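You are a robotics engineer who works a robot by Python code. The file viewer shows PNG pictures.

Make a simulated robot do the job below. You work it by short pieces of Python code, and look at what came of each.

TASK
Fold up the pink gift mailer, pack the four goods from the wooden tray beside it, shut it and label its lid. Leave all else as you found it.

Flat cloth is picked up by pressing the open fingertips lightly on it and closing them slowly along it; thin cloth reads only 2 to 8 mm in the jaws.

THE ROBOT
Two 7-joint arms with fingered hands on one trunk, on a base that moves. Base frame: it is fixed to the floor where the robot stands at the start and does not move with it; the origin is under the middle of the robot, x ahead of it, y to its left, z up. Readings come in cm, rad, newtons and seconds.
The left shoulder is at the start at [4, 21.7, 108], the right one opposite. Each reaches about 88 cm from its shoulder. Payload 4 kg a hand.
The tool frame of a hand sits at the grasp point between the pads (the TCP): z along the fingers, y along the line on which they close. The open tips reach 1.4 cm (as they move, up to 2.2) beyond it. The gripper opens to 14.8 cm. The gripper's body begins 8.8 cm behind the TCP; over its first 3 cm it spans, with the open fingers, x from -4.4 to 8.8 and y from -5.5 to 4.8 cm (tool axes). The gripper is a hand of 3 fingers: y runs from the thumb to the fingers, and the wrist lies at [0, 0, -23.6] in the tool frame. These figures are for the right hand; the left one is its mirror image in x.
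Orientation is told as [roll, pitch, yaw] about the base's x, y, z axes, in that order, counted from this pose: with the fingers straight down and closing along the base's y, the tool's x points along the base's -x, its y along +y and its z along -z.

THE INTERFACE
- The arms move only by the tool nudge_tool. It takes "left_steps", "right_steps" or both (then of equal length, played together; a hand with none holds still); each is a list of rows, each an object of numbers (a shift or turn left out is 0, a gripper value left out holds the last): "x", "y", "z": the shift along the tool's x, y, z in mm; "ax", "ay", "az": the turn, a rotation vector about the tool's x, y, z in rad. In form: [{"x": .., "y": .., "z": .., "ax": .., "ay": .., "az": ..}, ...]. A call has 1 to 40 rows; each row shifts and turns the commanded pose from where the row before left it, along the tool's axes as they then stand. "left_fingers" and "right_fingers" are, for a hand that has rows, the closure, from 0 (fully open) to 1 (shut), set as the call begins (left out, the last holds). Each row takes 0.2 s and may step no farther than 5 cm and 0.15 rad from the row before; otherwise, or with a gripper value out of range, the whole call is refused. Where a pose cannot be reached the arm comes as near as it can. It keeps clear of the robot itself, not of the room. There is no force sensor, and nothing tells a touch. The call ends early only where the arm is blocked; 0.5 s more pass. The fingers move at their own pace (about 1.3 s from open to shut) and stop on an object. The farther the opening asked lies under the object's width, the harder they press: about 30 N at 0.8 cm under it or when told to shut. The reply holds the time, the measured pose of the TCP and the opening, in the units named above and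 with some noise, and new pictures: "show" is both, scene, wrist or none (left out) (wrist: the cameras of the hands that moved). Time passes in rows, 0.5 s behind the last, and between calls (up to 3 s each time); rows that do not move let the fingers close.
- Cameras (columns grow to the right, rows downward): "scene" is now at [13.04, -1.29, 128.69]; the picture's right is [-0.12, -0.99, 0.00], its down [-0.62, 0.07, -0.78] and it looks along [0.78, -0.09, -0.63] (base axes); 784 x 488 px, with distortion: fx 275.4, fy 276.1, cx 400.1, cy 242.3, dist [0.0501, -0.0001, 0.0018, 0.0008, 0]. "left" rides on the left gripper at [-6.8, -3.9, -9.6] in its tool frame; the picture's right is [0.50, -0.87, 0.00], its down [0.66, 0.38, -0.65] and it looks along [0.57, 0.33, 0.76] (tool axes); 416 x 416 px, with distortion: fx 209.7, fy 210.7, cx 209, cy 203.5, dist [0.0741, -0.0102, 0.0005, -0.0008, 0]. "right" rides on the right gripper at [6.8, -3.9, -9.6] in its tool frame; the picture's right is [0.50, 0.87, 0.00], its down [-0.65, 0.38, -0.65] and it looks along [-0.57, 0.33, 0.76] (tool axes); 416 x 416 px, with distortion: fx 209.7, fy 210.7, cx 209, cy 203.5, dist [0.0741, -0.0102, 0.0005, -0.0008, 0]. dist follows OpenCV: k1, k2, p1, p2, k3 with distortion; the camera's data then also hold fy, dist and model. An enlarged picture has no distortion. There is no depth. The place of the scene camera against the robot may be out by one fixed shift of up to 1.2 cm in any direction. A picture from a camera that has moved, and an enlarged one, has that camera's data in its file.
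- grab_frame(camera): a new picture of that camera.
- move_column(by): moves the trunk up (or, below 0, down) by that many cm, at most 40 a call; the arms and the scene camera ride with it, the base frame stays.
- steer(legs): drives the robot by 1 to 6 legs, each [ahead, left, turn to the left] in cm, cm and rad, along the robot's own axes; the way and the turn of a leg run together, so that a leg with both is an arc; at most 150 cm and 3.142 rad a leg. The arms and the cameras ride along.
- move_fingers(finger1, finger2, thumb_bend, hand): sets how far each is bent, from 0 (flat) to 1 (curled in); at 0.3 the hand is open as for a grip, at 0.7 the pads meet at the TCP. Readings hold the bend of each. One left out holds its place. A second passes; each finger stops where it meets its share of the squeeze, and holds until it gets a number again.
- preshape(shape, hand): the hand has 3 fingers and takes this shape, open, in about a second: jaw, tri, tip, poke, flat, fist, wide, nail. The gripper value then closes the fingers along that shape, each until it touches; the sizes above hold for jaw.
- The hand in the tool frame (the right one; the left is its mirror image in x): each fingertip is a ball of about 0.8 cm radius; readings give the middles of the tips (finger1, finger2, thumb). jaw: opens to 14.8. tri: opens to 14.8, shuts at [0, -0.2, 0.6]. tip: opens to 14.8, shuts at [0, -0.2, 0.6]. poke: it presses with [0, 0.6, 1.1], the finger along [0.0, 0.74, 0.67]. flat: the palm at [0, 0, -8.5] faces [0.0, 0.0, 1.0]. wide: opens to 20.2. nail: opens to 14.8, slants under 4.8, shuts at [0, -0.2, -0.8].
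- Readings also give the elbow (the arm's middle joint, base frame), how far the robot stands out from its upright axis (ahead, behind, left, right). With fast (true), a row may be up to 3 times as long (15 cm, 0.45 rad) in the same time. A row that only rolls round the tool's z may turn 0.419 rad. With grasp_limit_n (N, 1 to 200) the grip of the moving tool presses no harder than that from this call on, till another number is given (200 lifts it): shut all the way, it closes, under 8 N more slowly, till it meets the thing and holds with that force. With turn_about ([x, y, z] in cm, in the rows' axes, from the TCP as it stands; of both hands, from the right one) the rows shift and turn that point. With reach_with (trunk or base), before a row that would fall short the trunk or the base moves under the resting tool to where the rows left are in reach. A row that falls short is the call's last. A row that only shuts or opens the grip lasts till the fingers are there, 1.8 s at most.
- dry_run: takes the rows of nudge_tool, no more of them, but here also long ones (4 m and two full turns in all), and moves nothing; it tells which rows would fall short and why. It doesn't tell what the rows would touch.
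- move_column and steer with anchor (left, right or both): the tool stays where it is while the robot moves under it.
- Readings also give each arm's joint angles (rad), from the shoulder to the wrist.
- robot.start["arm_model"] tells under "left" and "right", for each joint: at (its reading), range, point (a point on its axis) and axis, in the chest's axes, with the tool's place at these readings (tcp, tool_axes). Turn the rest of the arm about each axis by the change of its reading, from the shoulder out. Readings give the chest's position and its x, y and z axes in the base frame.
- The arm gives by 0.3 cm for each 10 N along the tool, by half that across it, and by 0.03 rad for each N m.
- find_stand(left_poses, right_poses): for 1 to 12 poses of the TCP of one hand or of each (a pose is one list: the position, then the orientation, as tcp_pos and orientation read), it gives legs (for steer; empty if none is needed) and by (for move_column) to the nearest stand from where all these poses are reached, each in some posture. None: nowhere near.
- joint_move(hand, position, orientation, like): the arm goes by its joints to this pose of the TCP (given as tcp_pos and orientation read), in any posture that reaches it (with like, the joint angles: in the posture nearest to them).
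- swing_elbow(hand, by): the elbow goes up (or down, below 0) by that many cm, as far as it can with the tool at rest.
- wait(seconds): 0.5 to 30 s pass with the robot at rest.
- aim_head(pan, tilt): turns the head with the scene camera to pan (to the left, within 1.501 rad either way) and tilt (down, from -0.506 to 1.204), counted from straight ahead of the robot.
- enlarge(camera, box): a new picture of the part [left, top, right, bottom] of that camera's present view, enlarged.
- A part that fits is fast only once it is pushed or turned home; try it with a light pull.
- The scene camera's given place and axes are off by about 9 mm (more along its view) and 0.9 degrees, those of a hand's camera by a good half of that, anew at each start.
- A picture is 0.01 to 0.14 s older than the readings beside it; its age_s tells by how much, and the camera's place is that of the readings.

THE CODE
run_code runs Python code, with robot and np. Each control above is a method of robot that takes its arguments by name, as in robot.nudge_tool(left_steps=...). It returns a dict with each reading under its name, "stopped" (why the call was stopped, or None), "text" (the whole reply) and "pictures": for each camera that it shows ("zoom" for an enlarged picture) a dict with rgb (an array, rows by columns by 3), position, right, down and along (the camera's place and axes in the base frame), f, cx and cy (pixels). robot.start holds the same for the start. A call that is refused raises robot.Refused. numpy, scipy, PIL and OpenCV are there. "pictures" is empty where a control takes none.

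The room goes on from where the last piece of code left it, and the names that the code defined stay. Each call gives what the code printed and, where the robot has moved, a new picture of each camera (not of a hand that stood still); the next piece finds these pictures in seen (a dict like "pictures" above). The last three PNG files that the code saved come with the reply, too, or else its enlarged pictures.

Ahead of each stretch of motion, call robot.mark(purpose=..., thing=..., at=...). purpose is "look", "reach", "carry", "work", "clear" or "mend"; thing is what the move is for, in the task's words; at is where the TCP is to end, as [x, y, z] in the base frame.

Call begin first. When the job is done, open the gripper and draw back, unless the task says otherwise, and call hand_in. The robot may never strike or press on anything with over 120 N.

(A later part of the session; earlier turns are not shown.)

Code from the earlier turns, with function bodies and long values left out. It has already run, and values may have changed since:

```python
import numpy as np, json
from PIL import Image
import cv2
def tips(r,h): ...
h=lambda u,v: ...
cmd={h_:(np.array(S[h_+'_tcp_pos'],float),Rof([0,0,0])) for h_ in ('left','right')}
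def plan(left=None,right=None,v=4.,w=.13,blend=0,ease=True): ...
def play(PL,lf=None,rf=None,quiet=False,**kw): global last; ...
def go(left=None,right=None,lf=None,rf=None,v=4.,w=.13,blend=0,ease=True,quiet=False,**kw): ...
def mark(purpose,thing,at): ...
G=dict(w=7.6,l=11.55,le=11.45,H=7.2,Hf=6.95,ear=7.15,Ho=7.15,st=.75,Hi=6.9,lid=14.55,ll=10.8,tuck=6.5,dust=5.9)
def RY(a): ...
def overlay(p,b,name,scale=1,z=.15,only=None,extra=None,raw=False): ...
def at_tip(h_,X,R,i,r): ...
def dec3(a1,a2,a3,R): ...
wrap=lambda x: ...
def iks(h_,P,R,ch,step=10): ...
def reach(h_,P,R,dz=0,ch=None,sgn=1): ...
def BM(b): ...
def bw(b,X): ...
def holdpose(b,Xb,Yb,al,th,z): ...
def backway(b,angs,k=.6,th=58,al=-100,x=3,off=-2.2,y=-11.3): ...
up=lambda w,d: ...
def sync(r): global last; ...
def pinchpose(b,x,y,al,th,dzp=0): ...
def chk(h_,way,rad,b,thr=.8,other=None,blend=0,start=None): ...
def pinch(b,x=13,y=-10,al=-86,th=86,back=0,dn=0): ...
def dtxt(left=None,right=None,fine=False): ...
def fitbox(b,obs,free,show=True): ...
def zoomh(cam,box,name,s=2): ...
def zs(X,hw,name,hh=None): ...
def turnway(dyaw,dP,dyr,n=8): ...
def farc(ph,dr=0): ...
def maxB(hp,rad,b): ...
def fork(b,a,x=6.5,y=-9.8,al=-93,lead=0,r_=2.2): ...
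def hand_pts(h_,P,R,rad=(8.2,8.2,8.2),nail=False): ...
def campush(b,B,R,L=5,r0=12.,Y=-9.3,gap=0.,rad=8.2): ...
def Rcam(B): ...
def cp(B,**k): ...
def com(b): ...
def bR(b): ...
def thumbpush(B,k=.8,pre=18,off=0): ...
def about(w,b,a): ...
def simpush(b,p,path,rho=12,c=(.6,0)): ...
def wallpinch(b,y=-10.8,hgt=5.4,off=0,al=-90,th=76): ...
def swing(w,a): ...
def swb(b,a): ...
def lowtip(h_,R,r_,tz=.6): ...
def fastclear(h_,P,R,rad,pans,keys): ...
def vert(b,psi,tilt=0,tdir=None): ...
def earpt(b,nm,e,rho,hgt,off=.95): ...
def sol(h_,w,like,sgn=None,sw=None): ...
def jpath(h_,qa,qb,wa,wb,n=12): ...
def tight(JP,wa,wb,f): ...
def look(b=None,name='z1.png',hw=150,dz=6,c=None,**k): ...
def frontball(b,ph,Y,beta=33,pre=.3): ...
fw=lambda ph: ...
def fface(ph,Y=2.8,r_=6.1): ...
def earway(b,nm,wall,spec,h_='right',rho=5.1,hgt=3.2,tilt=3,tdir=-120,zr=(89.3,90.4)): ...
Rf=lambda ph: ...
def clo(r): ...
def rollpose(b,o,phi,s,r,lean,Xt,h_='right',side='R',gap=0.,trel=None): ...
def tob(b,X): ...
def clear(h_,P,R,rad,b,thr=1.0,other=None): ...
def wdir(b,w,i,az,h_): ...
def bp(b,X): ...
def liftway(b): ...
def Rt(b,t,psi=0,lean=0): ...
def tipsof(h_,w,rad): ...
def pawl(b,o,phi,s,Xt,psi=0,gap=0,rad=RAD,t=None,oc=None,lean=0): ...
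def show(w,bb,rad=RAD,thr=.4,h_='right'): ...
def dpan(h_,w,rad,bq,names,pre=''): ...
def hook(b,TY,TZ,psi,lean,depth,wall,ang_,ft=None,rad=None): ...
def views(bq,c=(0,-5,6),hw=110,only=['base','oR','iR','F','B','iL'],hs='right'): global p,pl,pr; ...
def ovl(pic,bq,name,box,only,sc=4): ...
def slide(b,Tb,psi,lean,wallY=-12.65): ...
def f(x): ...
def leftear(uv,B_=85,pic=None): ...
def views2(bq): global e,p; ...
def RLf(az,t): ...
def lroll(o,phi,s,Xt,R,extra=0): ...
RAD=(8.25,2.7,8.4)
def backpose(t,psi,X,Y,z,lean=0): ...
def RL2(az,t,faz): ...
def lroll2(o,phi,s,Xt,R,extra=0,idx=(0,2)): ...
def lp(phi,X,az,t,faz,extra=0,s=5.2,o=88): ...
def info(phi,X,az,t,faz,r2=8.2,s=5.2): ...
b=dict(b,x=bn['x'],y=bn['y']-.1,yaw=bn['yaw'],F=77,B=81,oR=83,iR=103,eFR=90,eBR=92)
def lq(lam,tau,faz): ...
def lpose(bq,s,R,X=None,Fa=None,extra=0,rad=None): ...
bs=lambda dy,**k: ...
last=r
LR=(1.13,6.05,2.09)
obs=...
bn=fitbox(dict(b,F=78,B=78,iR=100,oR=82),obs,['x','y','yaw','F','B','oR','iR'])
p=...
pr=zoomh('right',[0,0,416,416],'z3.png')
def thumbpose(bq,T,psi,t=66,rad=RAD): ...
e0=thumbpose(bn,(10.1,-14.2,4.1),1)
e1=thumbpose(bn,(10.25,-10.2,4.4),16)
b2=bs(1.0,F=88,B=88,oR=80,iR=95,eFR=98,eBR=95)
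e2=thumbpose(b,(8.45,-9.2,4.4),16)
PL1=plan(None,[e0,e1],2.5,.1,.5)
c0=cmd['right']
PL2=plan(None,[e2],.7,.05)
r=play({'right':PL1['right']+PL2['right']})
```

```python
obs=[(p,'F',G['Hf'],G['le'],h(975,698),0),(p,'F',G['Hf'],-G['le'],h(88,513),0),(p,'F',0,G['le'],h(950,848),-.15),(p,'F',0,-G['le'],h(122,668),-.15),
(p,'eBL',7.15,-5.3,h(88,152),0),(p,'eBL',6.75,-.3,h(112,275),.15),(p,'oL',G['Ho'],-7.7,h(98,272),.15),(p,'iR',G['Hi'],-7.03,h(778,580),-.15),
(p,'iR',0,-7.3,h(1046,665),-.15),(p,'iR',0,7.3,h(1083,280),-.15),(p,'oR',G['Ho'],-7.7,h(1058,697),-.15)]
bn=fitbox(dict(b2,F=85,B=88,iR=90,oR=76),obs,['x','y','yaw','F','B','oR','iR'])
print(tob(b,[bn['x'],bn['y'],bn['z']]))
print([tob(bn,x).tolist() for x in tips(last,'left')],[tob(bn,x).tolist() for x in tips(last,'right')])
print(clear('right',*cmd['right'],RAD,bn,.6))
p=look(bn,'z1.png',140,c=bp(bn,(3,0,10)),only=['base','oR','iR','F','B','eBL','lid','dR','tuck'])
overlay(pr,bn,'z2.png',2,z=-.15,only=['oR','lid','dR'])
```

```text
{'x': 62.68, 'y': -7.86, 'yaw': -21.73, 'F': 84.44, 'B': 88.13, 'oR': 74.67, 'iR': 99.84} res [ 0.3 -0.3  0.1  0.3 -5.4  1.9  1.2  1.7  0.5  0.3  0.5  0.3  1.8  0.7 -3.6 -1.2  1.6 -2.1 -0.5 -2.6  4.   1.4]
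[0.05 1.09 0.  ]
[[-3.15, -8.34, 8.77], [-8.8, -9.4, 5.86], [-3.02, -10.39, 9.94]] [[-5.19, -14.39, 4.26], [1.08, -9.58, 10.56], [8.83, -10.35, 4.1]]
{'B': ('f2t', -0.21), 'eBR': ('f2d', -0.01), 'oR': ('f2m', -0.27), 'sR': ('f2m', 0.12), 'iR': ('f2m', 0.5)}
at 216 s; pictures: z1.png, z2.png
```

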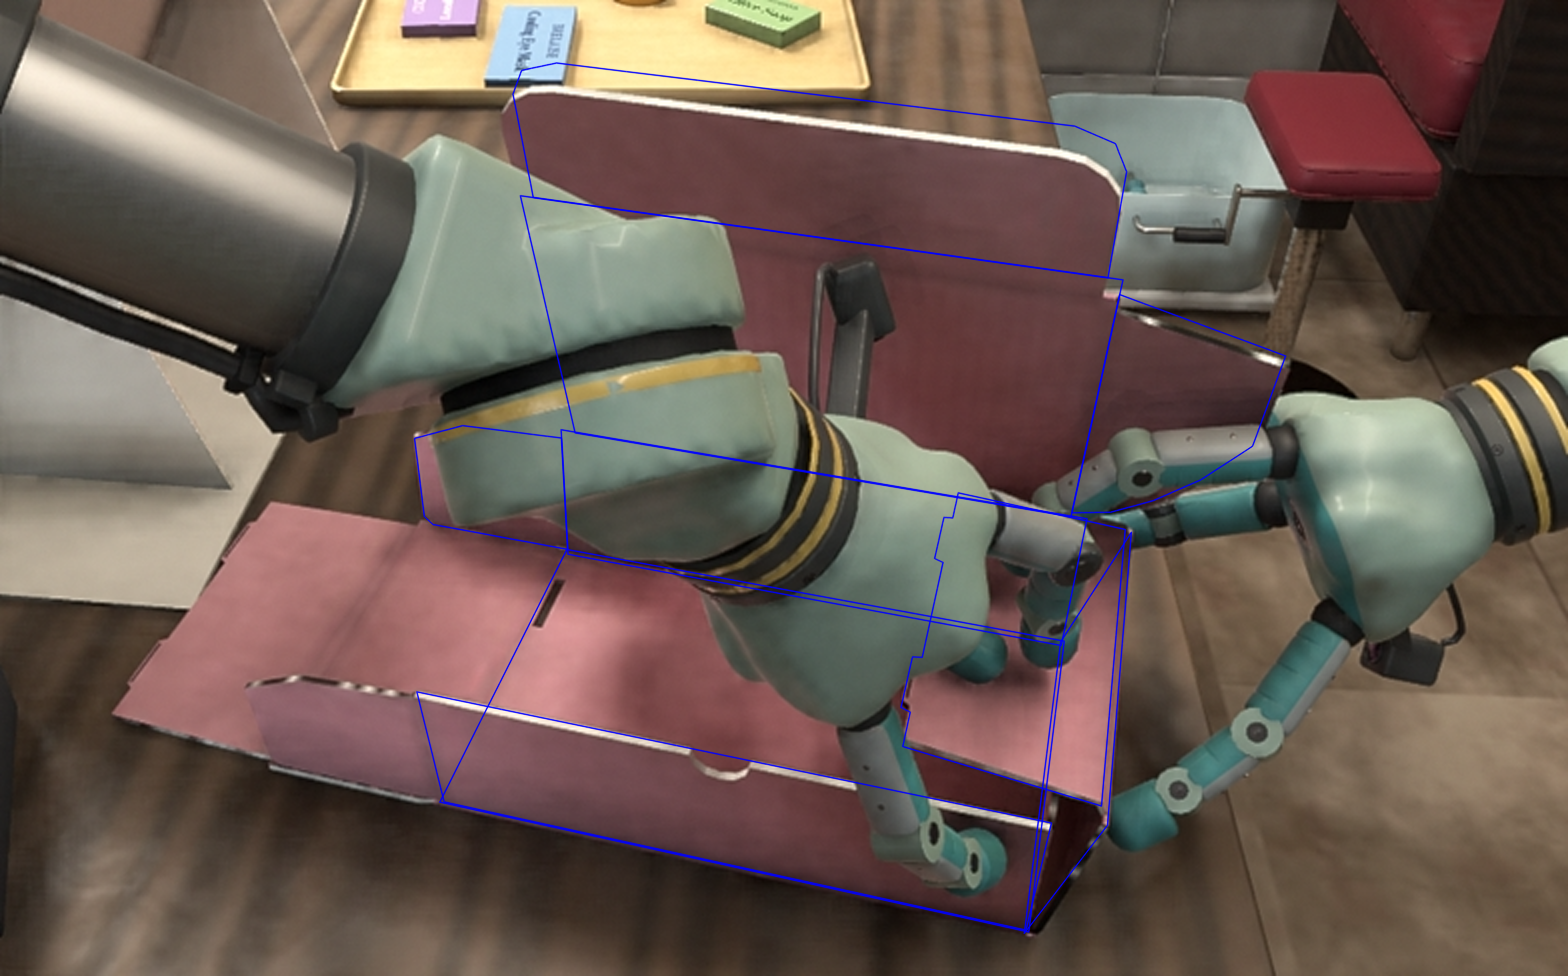

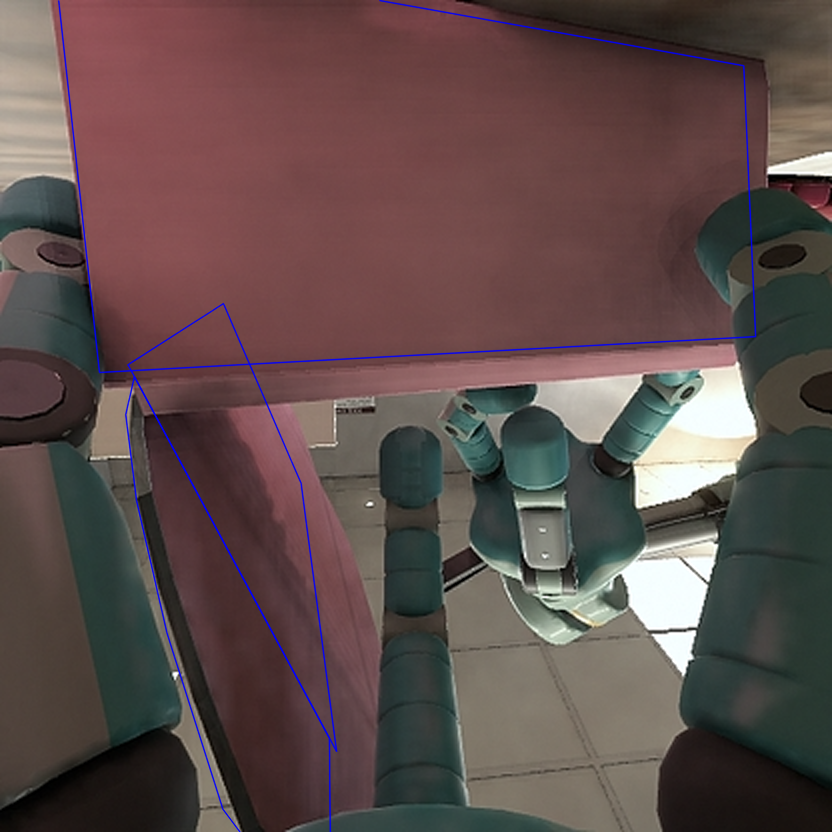

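```python
def shf(bq,dx,dy,**k):
    d=bR(bq)@[dx,dy,0];return dict(bq,x=bq['x']+d[0],y=bq['y']+d[1],**k)
b=shf(bn,0,-.5,F=88,B=89,eFR=91,eBR=91,L=19);BOX=b
LR=(.9,6.05,2.09)
T0=tob(b,tipsof('right',cmd['right'],RAD)[2]);print(T0,[tob(b,x).tolist() for x in tipsof('right',cmd['right'],RAD)])
wr=[thumbpose(b,(8.55,-9.8,4.5),psi) for psi in (15.5,14,13.3)]
print([tob(b,x).tolist() for x in tipsof('right',wr[-1],RAD)])
st=[(shf(b,0,.35,oR=81,iR=110),4.9,(24,30,188),87),(shf(b,0,.15,oR=85,iR=125),4.8,(19,35,191),88),(dict(b,oR=87,iR=145),4.6,(14,39,193),88),(dict(b,oR=88,iR=165),4.4,(12,42,194),88),(dict(b,oR=89,iR=180),4.3,(11,44,194),88)]
wl=[]
for i,(bq,s,o_,Fa) in enumerate(st):
    w,X=lpose(bq,s,lq(*o_),Fa=Fa);wl.append(w);wq=wr[min(i,2)]
    print(round(X,2),tob(b,w[0]),[tob(b,x).tolist() for x in tipsof('left',w,LR)],clear('left',*w,LR,dict(bq,F=Fa),.8,other=(*wq,RAD)))
    print('     R',clear('right',*wq,RAD,bq,.5))
print(tob(b,cmd['left'][0]),dtxt(left=wl,right=wr,fine=True))
```

```text
[ 8.57 -9.65  4.4 ] [[-5.24, -13.82, 4.47], [0.79, -9.08, 10.7], [8.57, -9.65, 4.4]]
[[-5.49, -13.09, 4.57], [0.82, -8.74, 10.8], [8.55, -9.8, 4.5]]
-2.8 [-3.49 -7.21  8.3 ] [[-2.8, -6.79, 7.58], [-8.92, -8.24, 5.77], [-2.44, -8.94, 9.1]] {'F': ('f1t', -0.01), 'iR': ('f0t', 0.0)}
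     R {'B': ('f2t', -0.16), 'eBR': ('f2d', 0.02), 'oR': ('f2m', -0.1), 'sR': ('f2m', 0.36)}
-2.53 [-3.13 -7.11  6.78] [[-2.53, -6.76, 5.95], [-8.8, -8.4, 5.01], [-1.96, -8.75, 7.62]] {'F': ('f1t', -0.01), 'iR': ('f0t', -0.0), 'lid': ('cam', 0.17)}
     R {'B': ('f2t', -0.16), 'eBR': ('f2d', 0.03), 'oR': ('f2m', -0.09)}
-1.63 [-2.89 -6.08  3.54] [[-2.39, -5.78, 2.62], [-8.71, -7.51, 2.49], [-1.63, -7.64, 4.36]] {'F': ('f1t', -0.01), 'iR': ('f2t', 0.0), 'lid': ('cam', 0.31)}
     R {'B': ('f2t', -0.16), 'eBR': ('f2m', 0.01), 'oR': ('f2m', -0.08), 'dR': ('palm', 0.47)}
-1.72 [-3.02 -7.35  2.49] [[-2.57, -7.1, 1.54], [-8.88, -8.84, 1.79], [-1.72, -8.86, 3.34]] {'base': ('f0t', 0.59), 'F': ('f1p', -0.01), 'iR': ('f2t', -0.0), 'lid': ('cam', 0.6)}
     R {'B': ('f2t', -0.16), 'eBR': ('f2m', 0.01), 'oR': ('f2m', -0.02), 'iR': ('f2d', 0.46), 'dR': ('palm', 0.47)}
-2.41 [-3.72 -8.4   2.  ] [[-3.28, -8.2, 1.03], [-9.59, -9.87, 1.45], [-2.41, -9.9, 2.88]] {'base': ('f0t', 0.08), 'F': ('f1p', -0.0), 'eFR': ('f2t', 0.51), 'oR': ('f2t', 0.75), 'iR': ('f2t', 0.0), 'table': ('f0t', 0.43)}
     R {'B': ('f2t', -0.16), 'eBR': ('f2m', 0.01), 'oR': ('f2m', 0.04), 'dR': ('palm', 0.47)}
[-3.85 -8.22  8.96] every row is in reach
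at 216 s; pictures: scene
```

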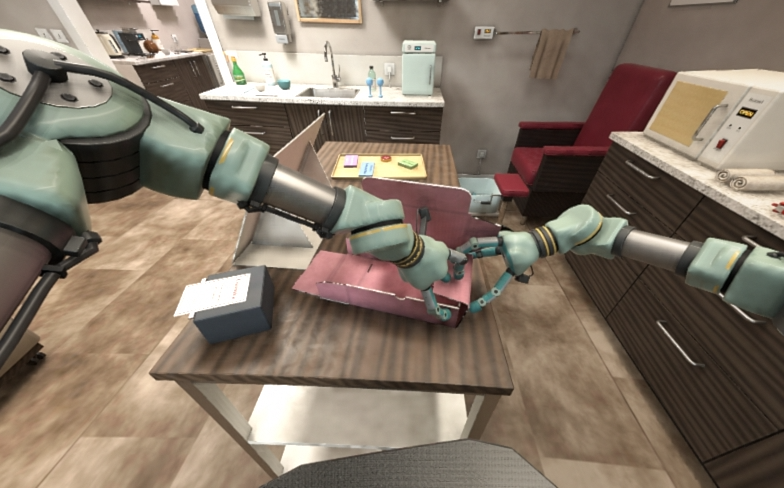

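```python
st=[(shf(b,0,.35,oR=81,iR=110),4.6,(24,30,188),87),(shf(b,0,.15,oR=85,iR=125),4.7,(19,35,191),88),(dict(b,oR=87,iR=143),3.6,(15,39,193),88),(dict(b,oR=88,iR=160),3.7,(13,42,194),88),(dict(b,oR=89,iR=172),3.75,(12,43,194),88),(dict(b,oR=89,iR=180),3.8,(11,44,194),88)]
wl=[]
for i,(bq,s,o_,Fa) in enumerate(st):
    w,X=lpose(bq,s,lq(*o_),Fa=Fa);wl.append(w);wq=wr[min(i,2)]
    print(round(X,2),tob(b,w[0]),[tob(b,x).tolist() for x in tipsof('left',w,LR)],clear('left',*w,LR,dict(bq,F=Fa),.8,other=(*wq,RAD)))
mark('work','right inner wall of the mailer',wl[3][0])
PA=plan(wl[:2],wr,.8,.06,.3,False);c0=dict(cmd);cmd['left']=wl[1];PB=plan(wl[2:4],None,.7,.06,.3,False);cmd.update(c0)
n=len(PB['left']);r=play({'left':PA['left']+PB['left'],'right':PA['right']+[wr[-1]]*n})
print([tob(b,x).tolist() for x in tips(r,'left')],[tob(b,x).tolist() for x in tips(r,'right')])
views(dict(b,oR=88,iR=160),c=(-2,-6,6),hw=100)
```

```text
-2.8 [-3.49 -7.5   8.36] [[-2.8, -7.08, 7.64], [-8.92, -8.53, 5.83], [-2.44, -9.23, 9.16]] {'F': ('f1t', -0.01), 'iR': ('f0t', 0.0)}
-2.53 [-3.13 -7.2   6.83] [[-2.53, -6.85, 6.0], [-8.8, -8.49, 5.06], [-1.96, -8.83, 7.67]] {'F': ('f1t', -0.01), 'iR': ('f0t', -0.0), 'lid': ('cam', 0.15)}
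-1.69 [-2.94 -6.62  4.42] [[-2.42, -6.33, 3.51], [-8.73, -8.05, 3.27], [-1.69, -8.18, 5.27]] {'F': ('f1t', -0.01), 'iR': ('f2t', -0.0), 'lid': ('cam', 0.22), 'hand': ('f2p', 0.73)}
-1.57 [-2.86 -7.28  3.35] [[-2.39, -7.04, 2.41], [-8.7, -8.77, 2.55], [-1.57, -8.8, 4.23]] {'F': ('f1t', -0.02), 'iR': ('f2t', -0.0), 'lid': ('cam', 0.29), 'hand': ('f2p', 0.55)}
-1.57 [-2.87 -7.89  2.78] [[-2.41, -7.67, 1.83], [-8.73, -9.37, 2.11], [-1.57, -9.4, 3.66]] {'F': ('f1p', -0.01), 'iR': ('f2t', -0.0), 'lid': ('cam', 0.38), 'hand': ('f2p', 0.61)}
-1.84 [-3.15 -8.41  2.5 ] [[-2.71, -8.2, 1.53], [-9.02, -9.88, 1.95], [-1.84, -9.91, 3.38]] {'base': ('f0t', 0.58), 'F': ('f1p', -0.02), 'eFR': ('f2t', 0.49), 'oR': ('f2t', 0.75), 'iR': ('f2t', 0.0), 'lid': ('cam', 0.65)}
left tcp [ 57.19 -13.71  89.83] err [0.047 0.32  0.175] rot [ 0.01  -0.003 -0.006] gap 0.43 bend [0.72, 0.43, 0.63]
   tips [[57.63, -13.84, 89.45], [51.69, -12.25, 88.07], [57.73, -15.42, 90.63]] q [1.576, 0.202, -1.868, 1.414, -1.159, 0.778, -0.614]
right tcp [ 59.72 -18.26  94.8 ] err [-0.062  0.121 -0.081] rot [-0.001  0.003  0.006] gap 13.08 bend [0.3, 0.6, 0.31]
   tips [[52.54, -18.38, 90.83], [60.31, -16.7, 97.07], [66.95, -20.71, 90.57]] q [1.34, 1.012, -1.58, 1.545, -0.764, 1.002, 0.342]
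[[-2.48, -6.93, 3.15], [-8.58, -7.64, 1.77], [-1.8, -8.35, 4.33]] [[-5.52, -13.03, 4.53], [1.07, -8.59, 10.77], [8.72, -9.86, 4.27]]
at 219 s; pictures: scene, right, left, z1.png, z2.png, z3.png
```

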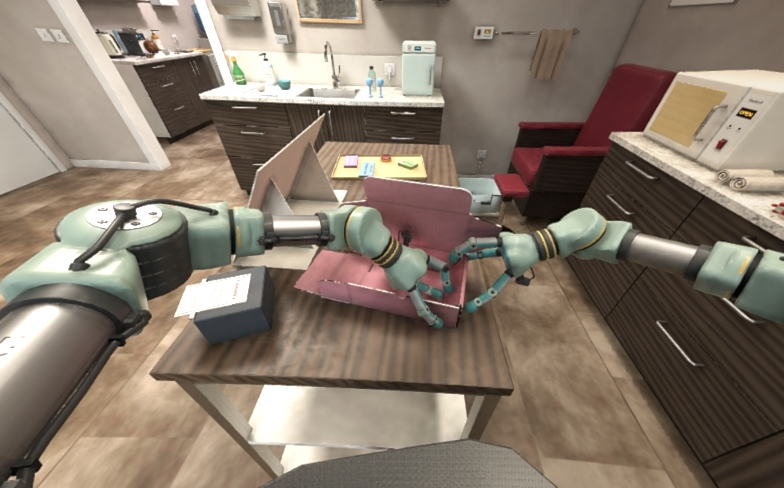

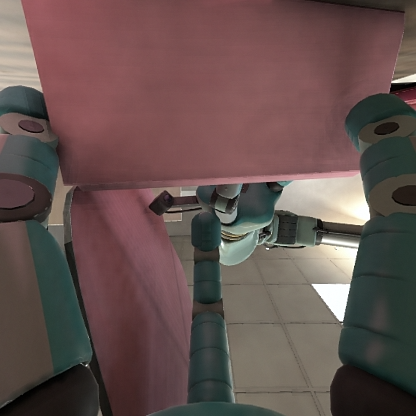

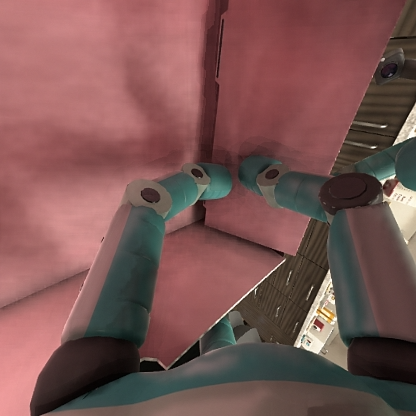

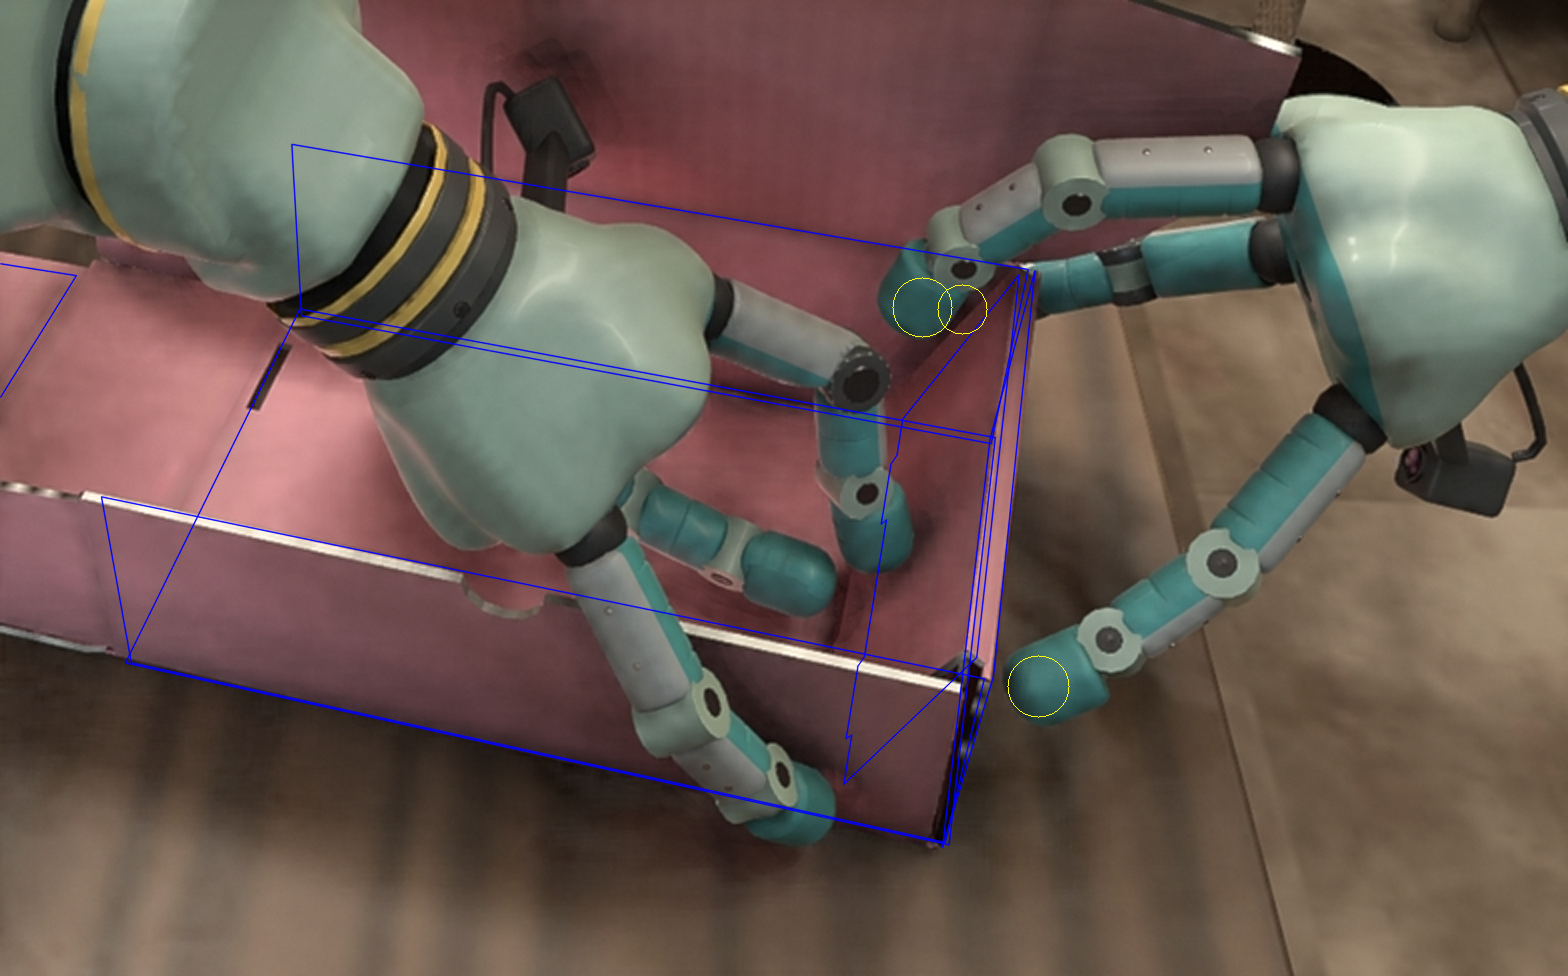

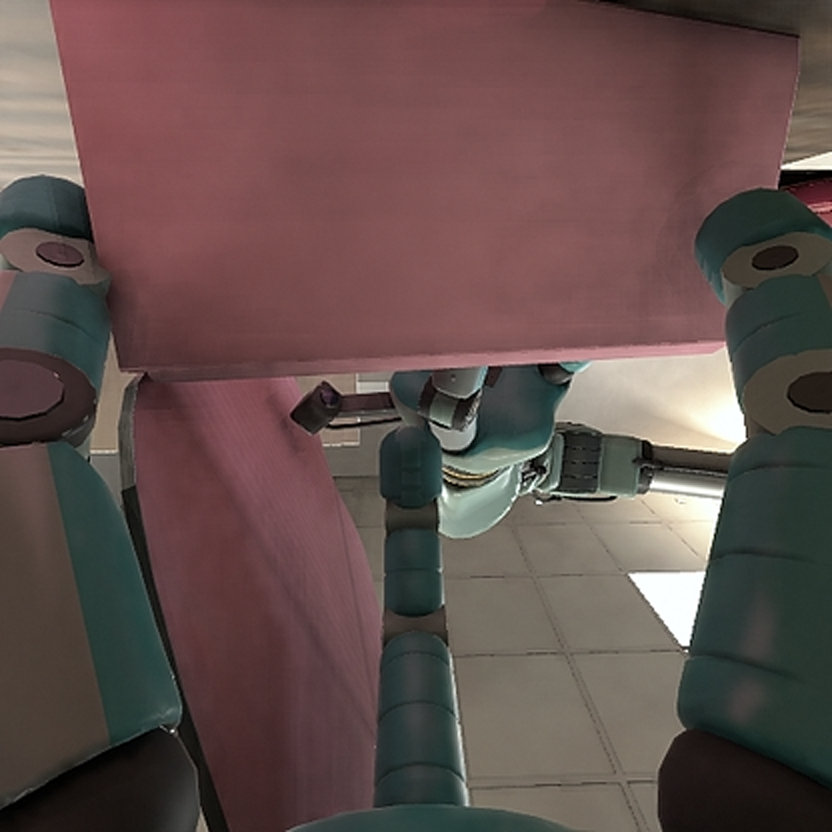

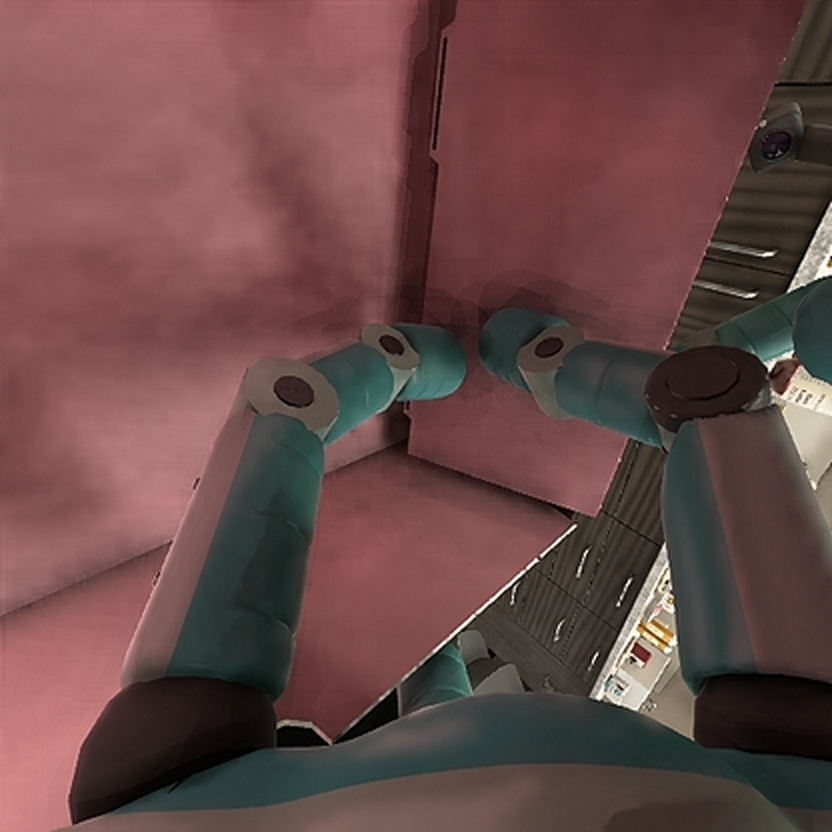

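```python
obs=[(p,'F',G['Hf'],G['le'],h(961,688),0),(p,'F',G['Hf'],-G['le'],h(83,496),0),(p,'F',0,G['le'],h(930,848),-.15),(p,'F',0,-G['le'],h(115,655),-.15),
(p,'oL',G['Ho'],-7.7,h(97,260),.15),(p,'iR',0,-7.3,h(963,656),-.15),(p,'oR',G['Ho'],-7.7,h(987,683),-.15),(p,'oR',G['Ho'],7.7,h(1040,270),-.15)]
bn=fitbox(dict(b,F=85,iR=157,oR=89),obs,['x','y','yaw','F','oR'])
print(tob(b,[bn['x'],bn['y'],bn['z']]))
print([tob(bn,x).tolist() for x in tips(last,'left')],[tob(bn,x).tolist() for x in tips(last,'right')],last['left_fingertips'])
p2=zs(bp(b,(-7,-11,6)),30,'z2.png')
Image.fromarray(cv2.resize(np.clip(p2['rgb']*1.6,0,255).astype(np.uint8),None,fx=2,fy=2,interpolation=cv2.INTER_CUBIC)).save('z2.png')
e=robot.enlarge(camera='left',box=[180,180,340,340])['pictures']['zoom']
Image.fromarray(np.clip(e['rgb']*1.8,0,255).astype(np.uint8)).resize((1000,1000),Image.BICUBIC).save('z3.png')
```

```text
{'x': 62.73, 'y': -8.04, 'yaw': -22.61, 'F': 86.2, 'oR': 86.36} res [ 0.6  0.2 -0.1 -0.2 -2.5  0.8  0.1  2.2  1.1  1.4 -3.9 -2.9  3.4 -1.9  1.6  2.1]
[0.12 0.35 0.  ]
[[-2.48, -7.32, 3.15], [-8.58, -8.13, 1.77], [-1.78, -8.73, 4.33]] [[-5.43, -13.47, 4.53], [1.09, -8.93, 10.77], [8.76, -10.08, 4.27]] [[-0.5, 0.0, 0.33], [4.41, 3.92, 0.82], [0.02, -1.89, 0.52]]
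at 219 s; pictures: z2.png, z3.png
```

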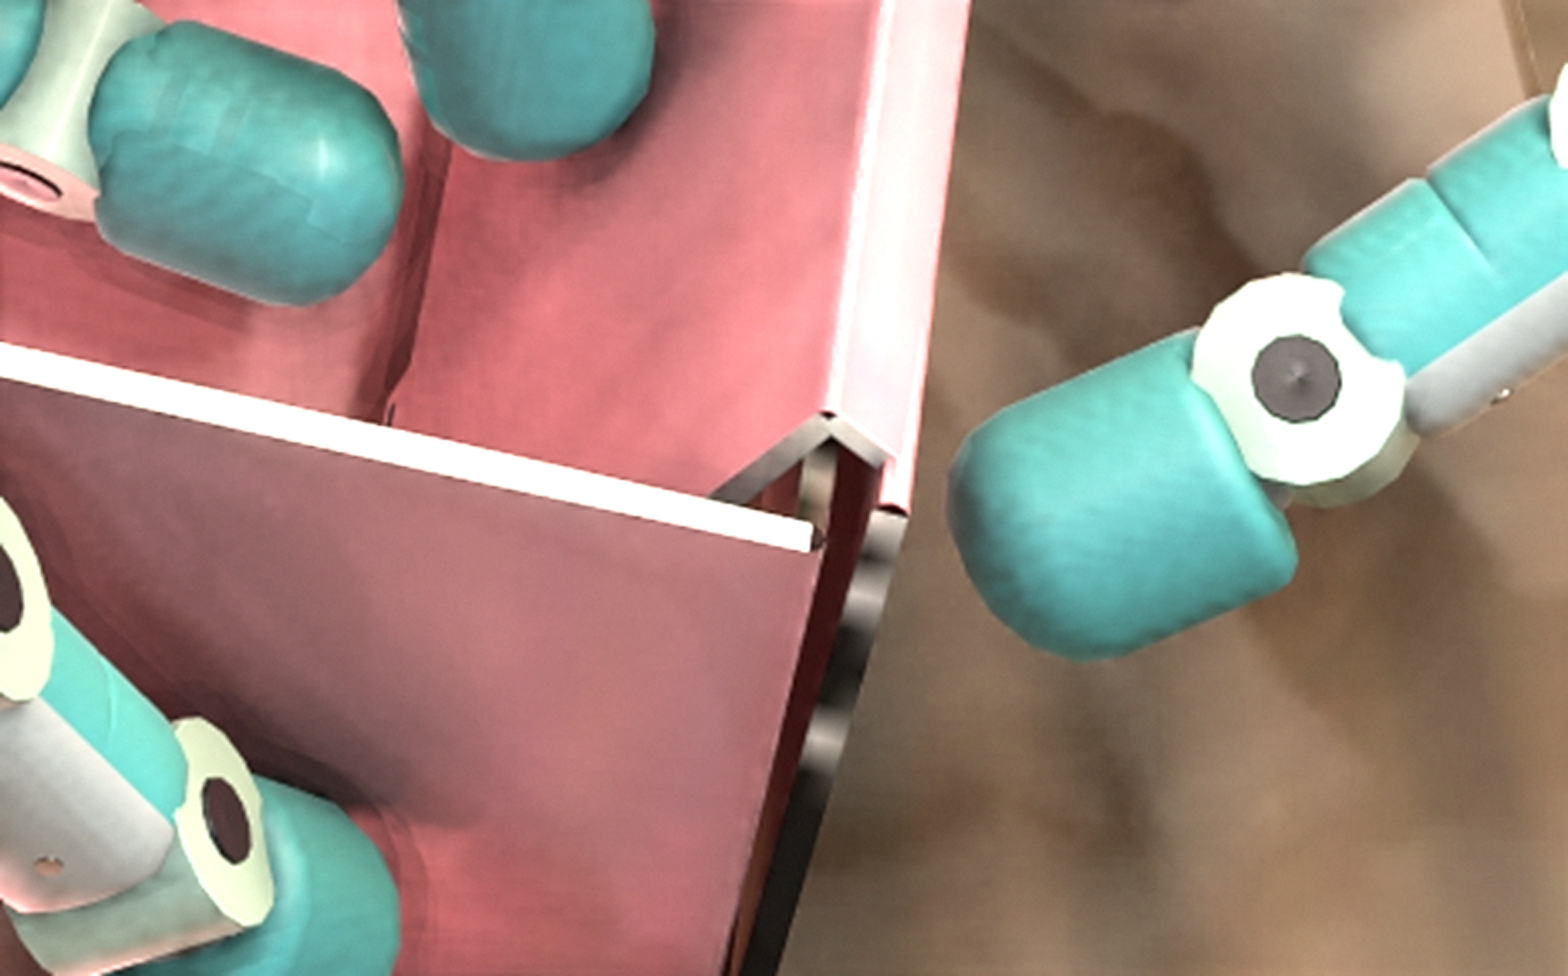

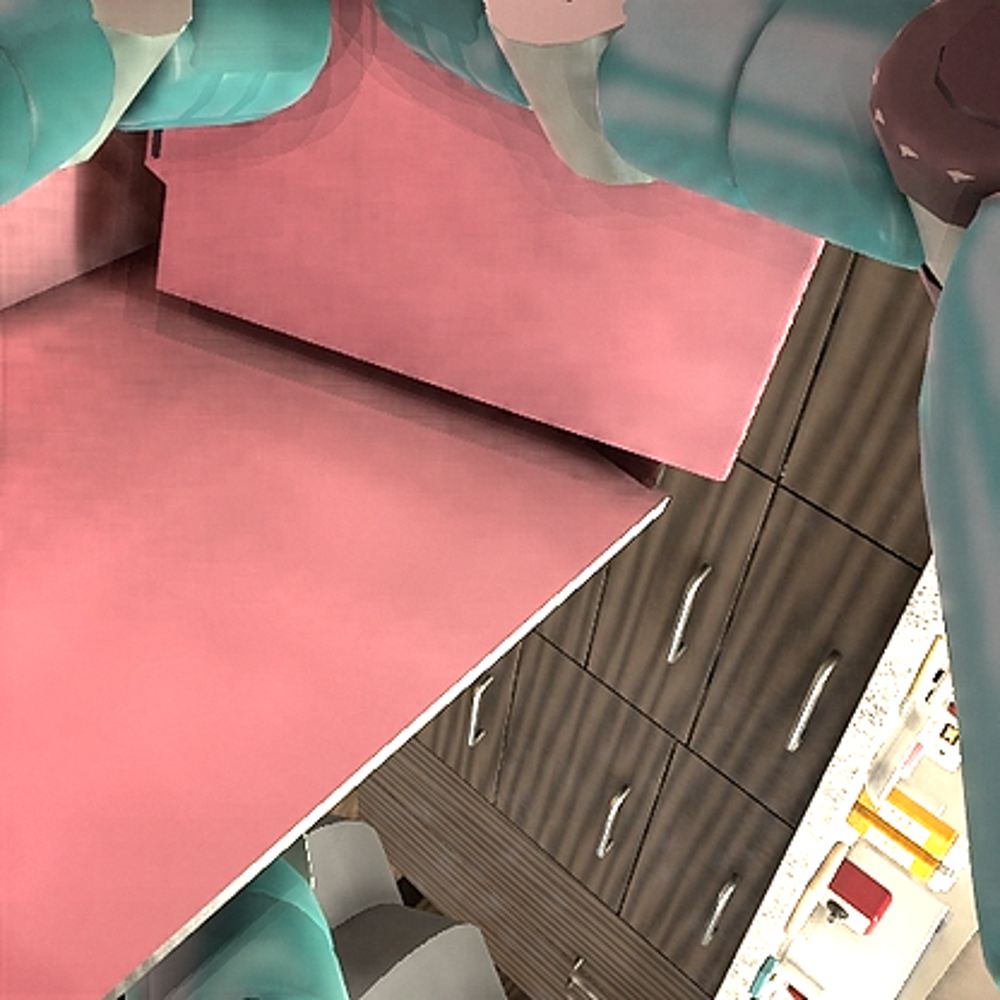

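```python
def lposeX(bq,s,o_,Xtcp,extra=0):
    w,X=lpose(bq,s,lq(*o_),X=0,extra=extra);return (w[0]+bR(b)@[Xtcp-tob(b,w[0])[0],0,0],w[1])
wl=[lposeX(dict(b,oR=89,iR=172),3.55,(12,43,194),-2.8),lposeX(dict(b,oR=90,iR=180),3.5,(11,44,194),-2.85),lposeX(dict(b,oR=90,iR=180),3.5,(11,44,194),-2.85,.55)]
for w in wl: print(tob(b,w[0]),clear('left',*w,LR,dict(b,oR=90,iR=180),.5,other=(*cmd['right'],RAD)))
mark('work','right inner wall of the mailer',wl[-1][0])
r=go(left=wl,v=.5,w=.05,blend=.2)
print(r['text'][:300] if 'click' in r['text'] else '')
print([tob(b,x).tolist() for x in tips(r,'left')],[tob(b,x).tolist() for x in tips(r,'right')],np.array(r['right_tcp_pos'])-cmd['right'][0],r['right_bend'])
views(dict(b,oR=90,iR=180),c=(-2,-6,6),hw=80)
```

```text
[-2.8  -7.93  2.98] {'F': ('f1t', -0.05), 'iR': ('f2t', 0.42), 'lid': ('cam', 0.25), 'hand': ('f2p', 0.42)}
[-2.85 -8.35  2.77] {'F': ('f1p', -0.08), 'iR': ('f2t', -0.0), 'lid': ('cam', 0.28), 'hand': ('f2p', 0.48)}
[-2.85 -8.9   2.77] {'F': ('f1p', -0.08), 'eFR': ('f2t', -0.01), 'oR': ('f2t', 0.2), 'iR': ('f2t', -0.55), 'lid': ('cam', 0.28), 'hand': ('f2p', 0.41)}
left tcp [ 56.58 -15.19  89.22] err [0.028 0.35  0.149] rot [ 0.01  -0.006 -0.004] gap 0.53 bend [0.72, 0.44, 0.63]
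   tips [[57.0, -15.33, 88.82], [51.25, -13.64, 87.74], [57.19, -17.0, 90.02]] q [1.543, 0.169, -1.848, 1.368, -1.136, 0.803, -0.637]

[[-2.51, -8.54, 2.52], [-8.48, -9.09, 1.44], [-1.72, -10.02, 3.72]] [[-5.49, -13.26, 4.38], [1.12, -8.91, 10.67], [8.78, -10.24, 4.2]] [-0.142 -0.189 -0.191] [0.3, 0.6, 0.31]
at 221 s; pictures: scene, left, z1.png, z2.png, z3.png
```

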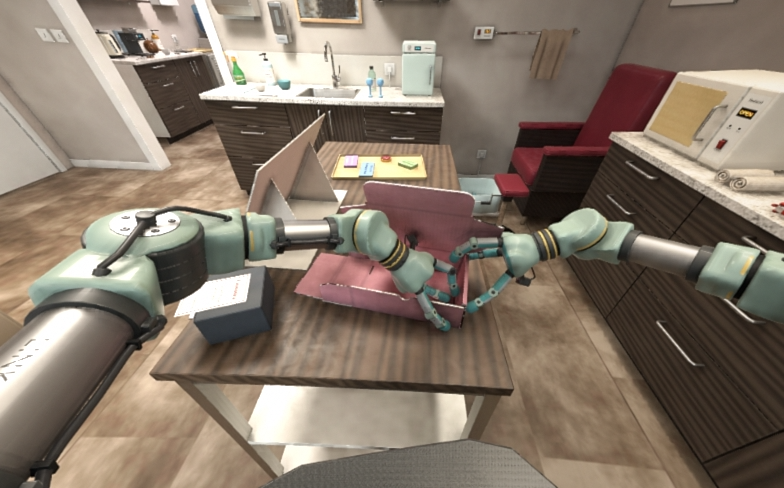

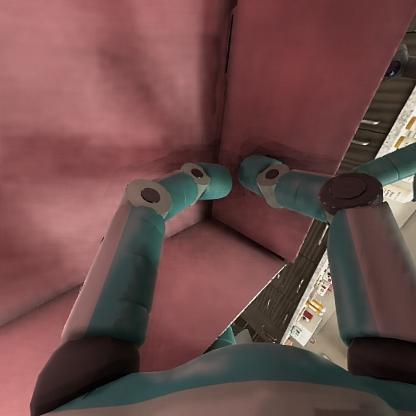

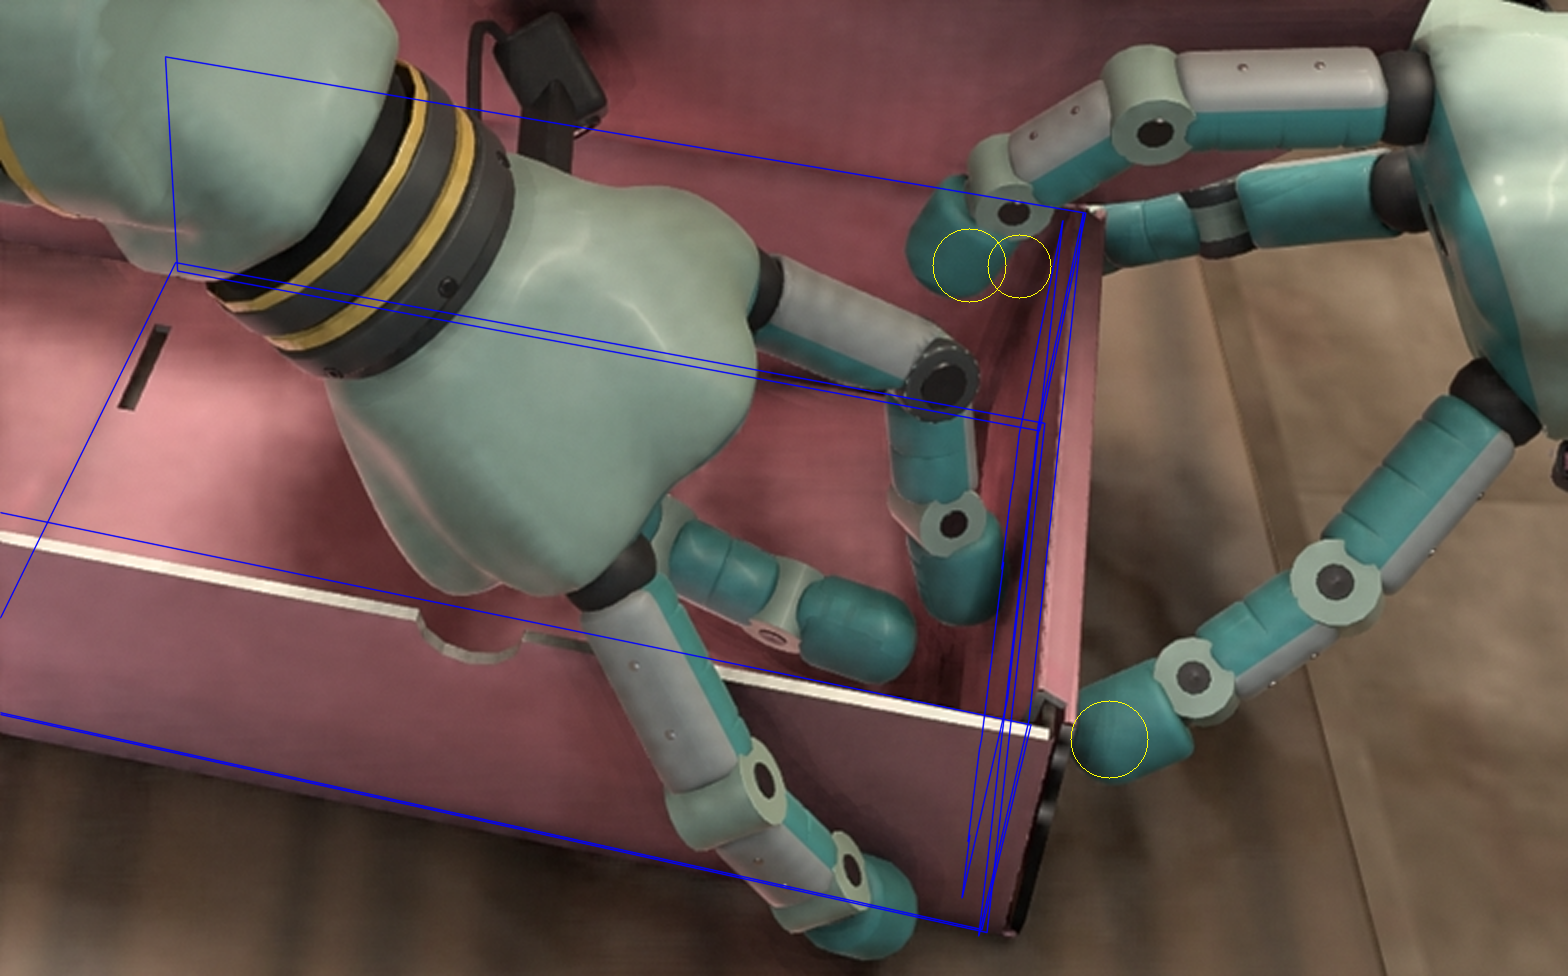

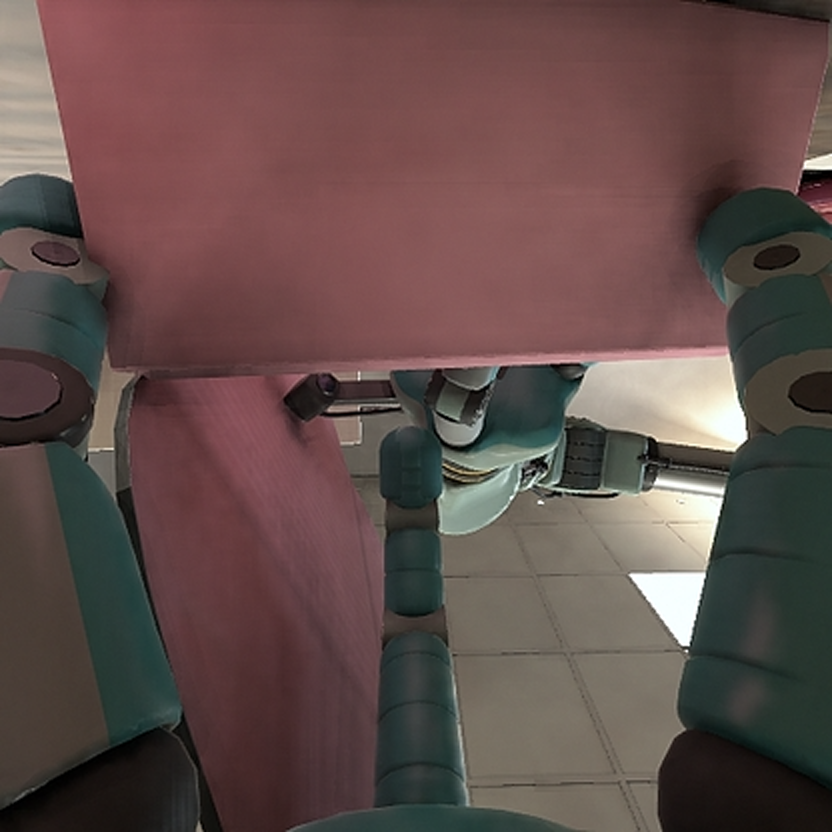

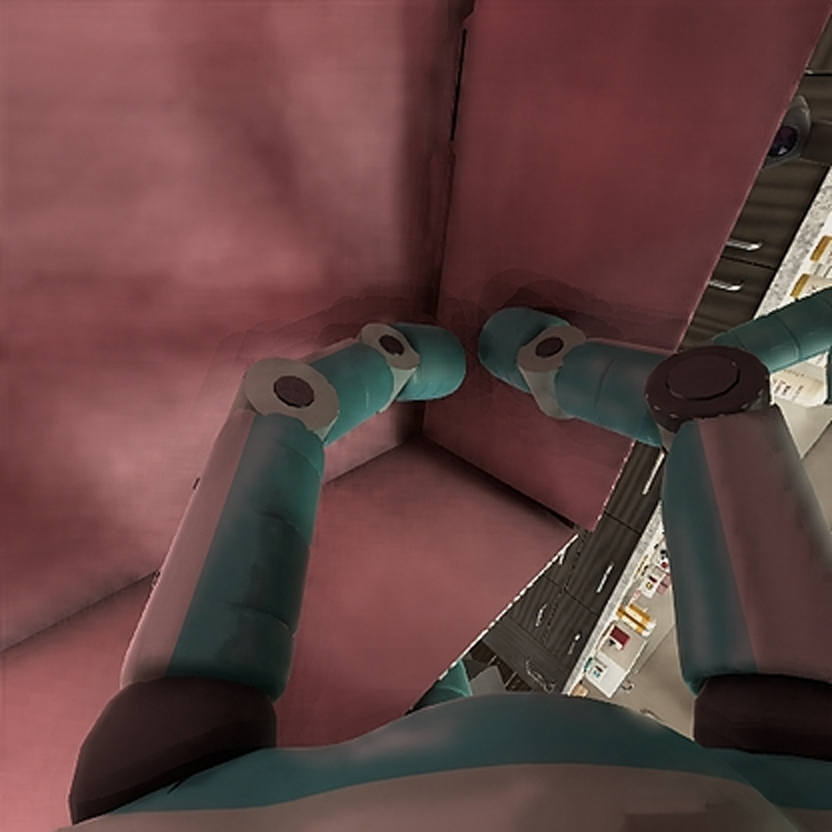

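```python
w=(cmd['left'][0]+bR(b)@[0,-1.0,0],cmd['left'][1])
mark('work','right inner wall of the mailer',w[0])
r=go(left=[w],v=.4)
print([l for l in r['text'].split('\n') if not l.startswith(('left','right','chest','robot','stands','head','trunk'))])
print([tob(b,x).tolist() for x in tips(r,'left')],[tob(b,x).tolist() for x in tips(r,'right')],np.array(r['right_tcp_pos'])-cmd['right'][0],r['right_bend'])
p=look(dict(b,oR=90,iR=180),'z1.png',80,c=bp(b,(-2,-6,6)),only=['base','oR','F','B'])
p2=zs(bp(b,(-3,-11,4)),40,'z2.png')
Image.fromarray(cv2.resize(np.clip(p2['rgb']*1.8,0,255).astype(np.uint8),None,fx=2,fy=2,interpolation=cv2.INTER_CUBIC)).save('z2.png')
e=robot.enlarge(camera='left',box=[150,0,330,180])['pictures']['zoom']
Image.fromarray(np.clip(e['rgb']*2.2,0,255).astype(np.uint8)).resize((1000,1000),Image.BICUBIC).save('z3.png')
```

```text
left tcp [ 56.28 -15.91  89.25] err [0.098 0.559 0.179] rot [ 0.009 -0.007  0.   ] gap 0.36 bend [0.72, 0.42, 0.63]
   tips [[56.7, -16.05, 88.85], [50.25, -15.13, 88.84], [56.83, -17.47, 90.01]] q [1.543, 0.154, -1.85, 1.367, -1.14, 0.785, -0.613]
['clock: 222.0']
[[-2.52, -9.32, 2.55], [-8.85, -10.85, 2.54], [-1.88, -10.6, 3.71]] [[-5.3, -13.33, 4.57], [1.19, -8.91, 10.78], [8.95, -10.23, 4.33]] [-0.072 -0.209 -0.081] [0.3, 0.6, 0.31]
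at 222 s; pictures: scene, left, z1.png, z2.png, z3.png
```

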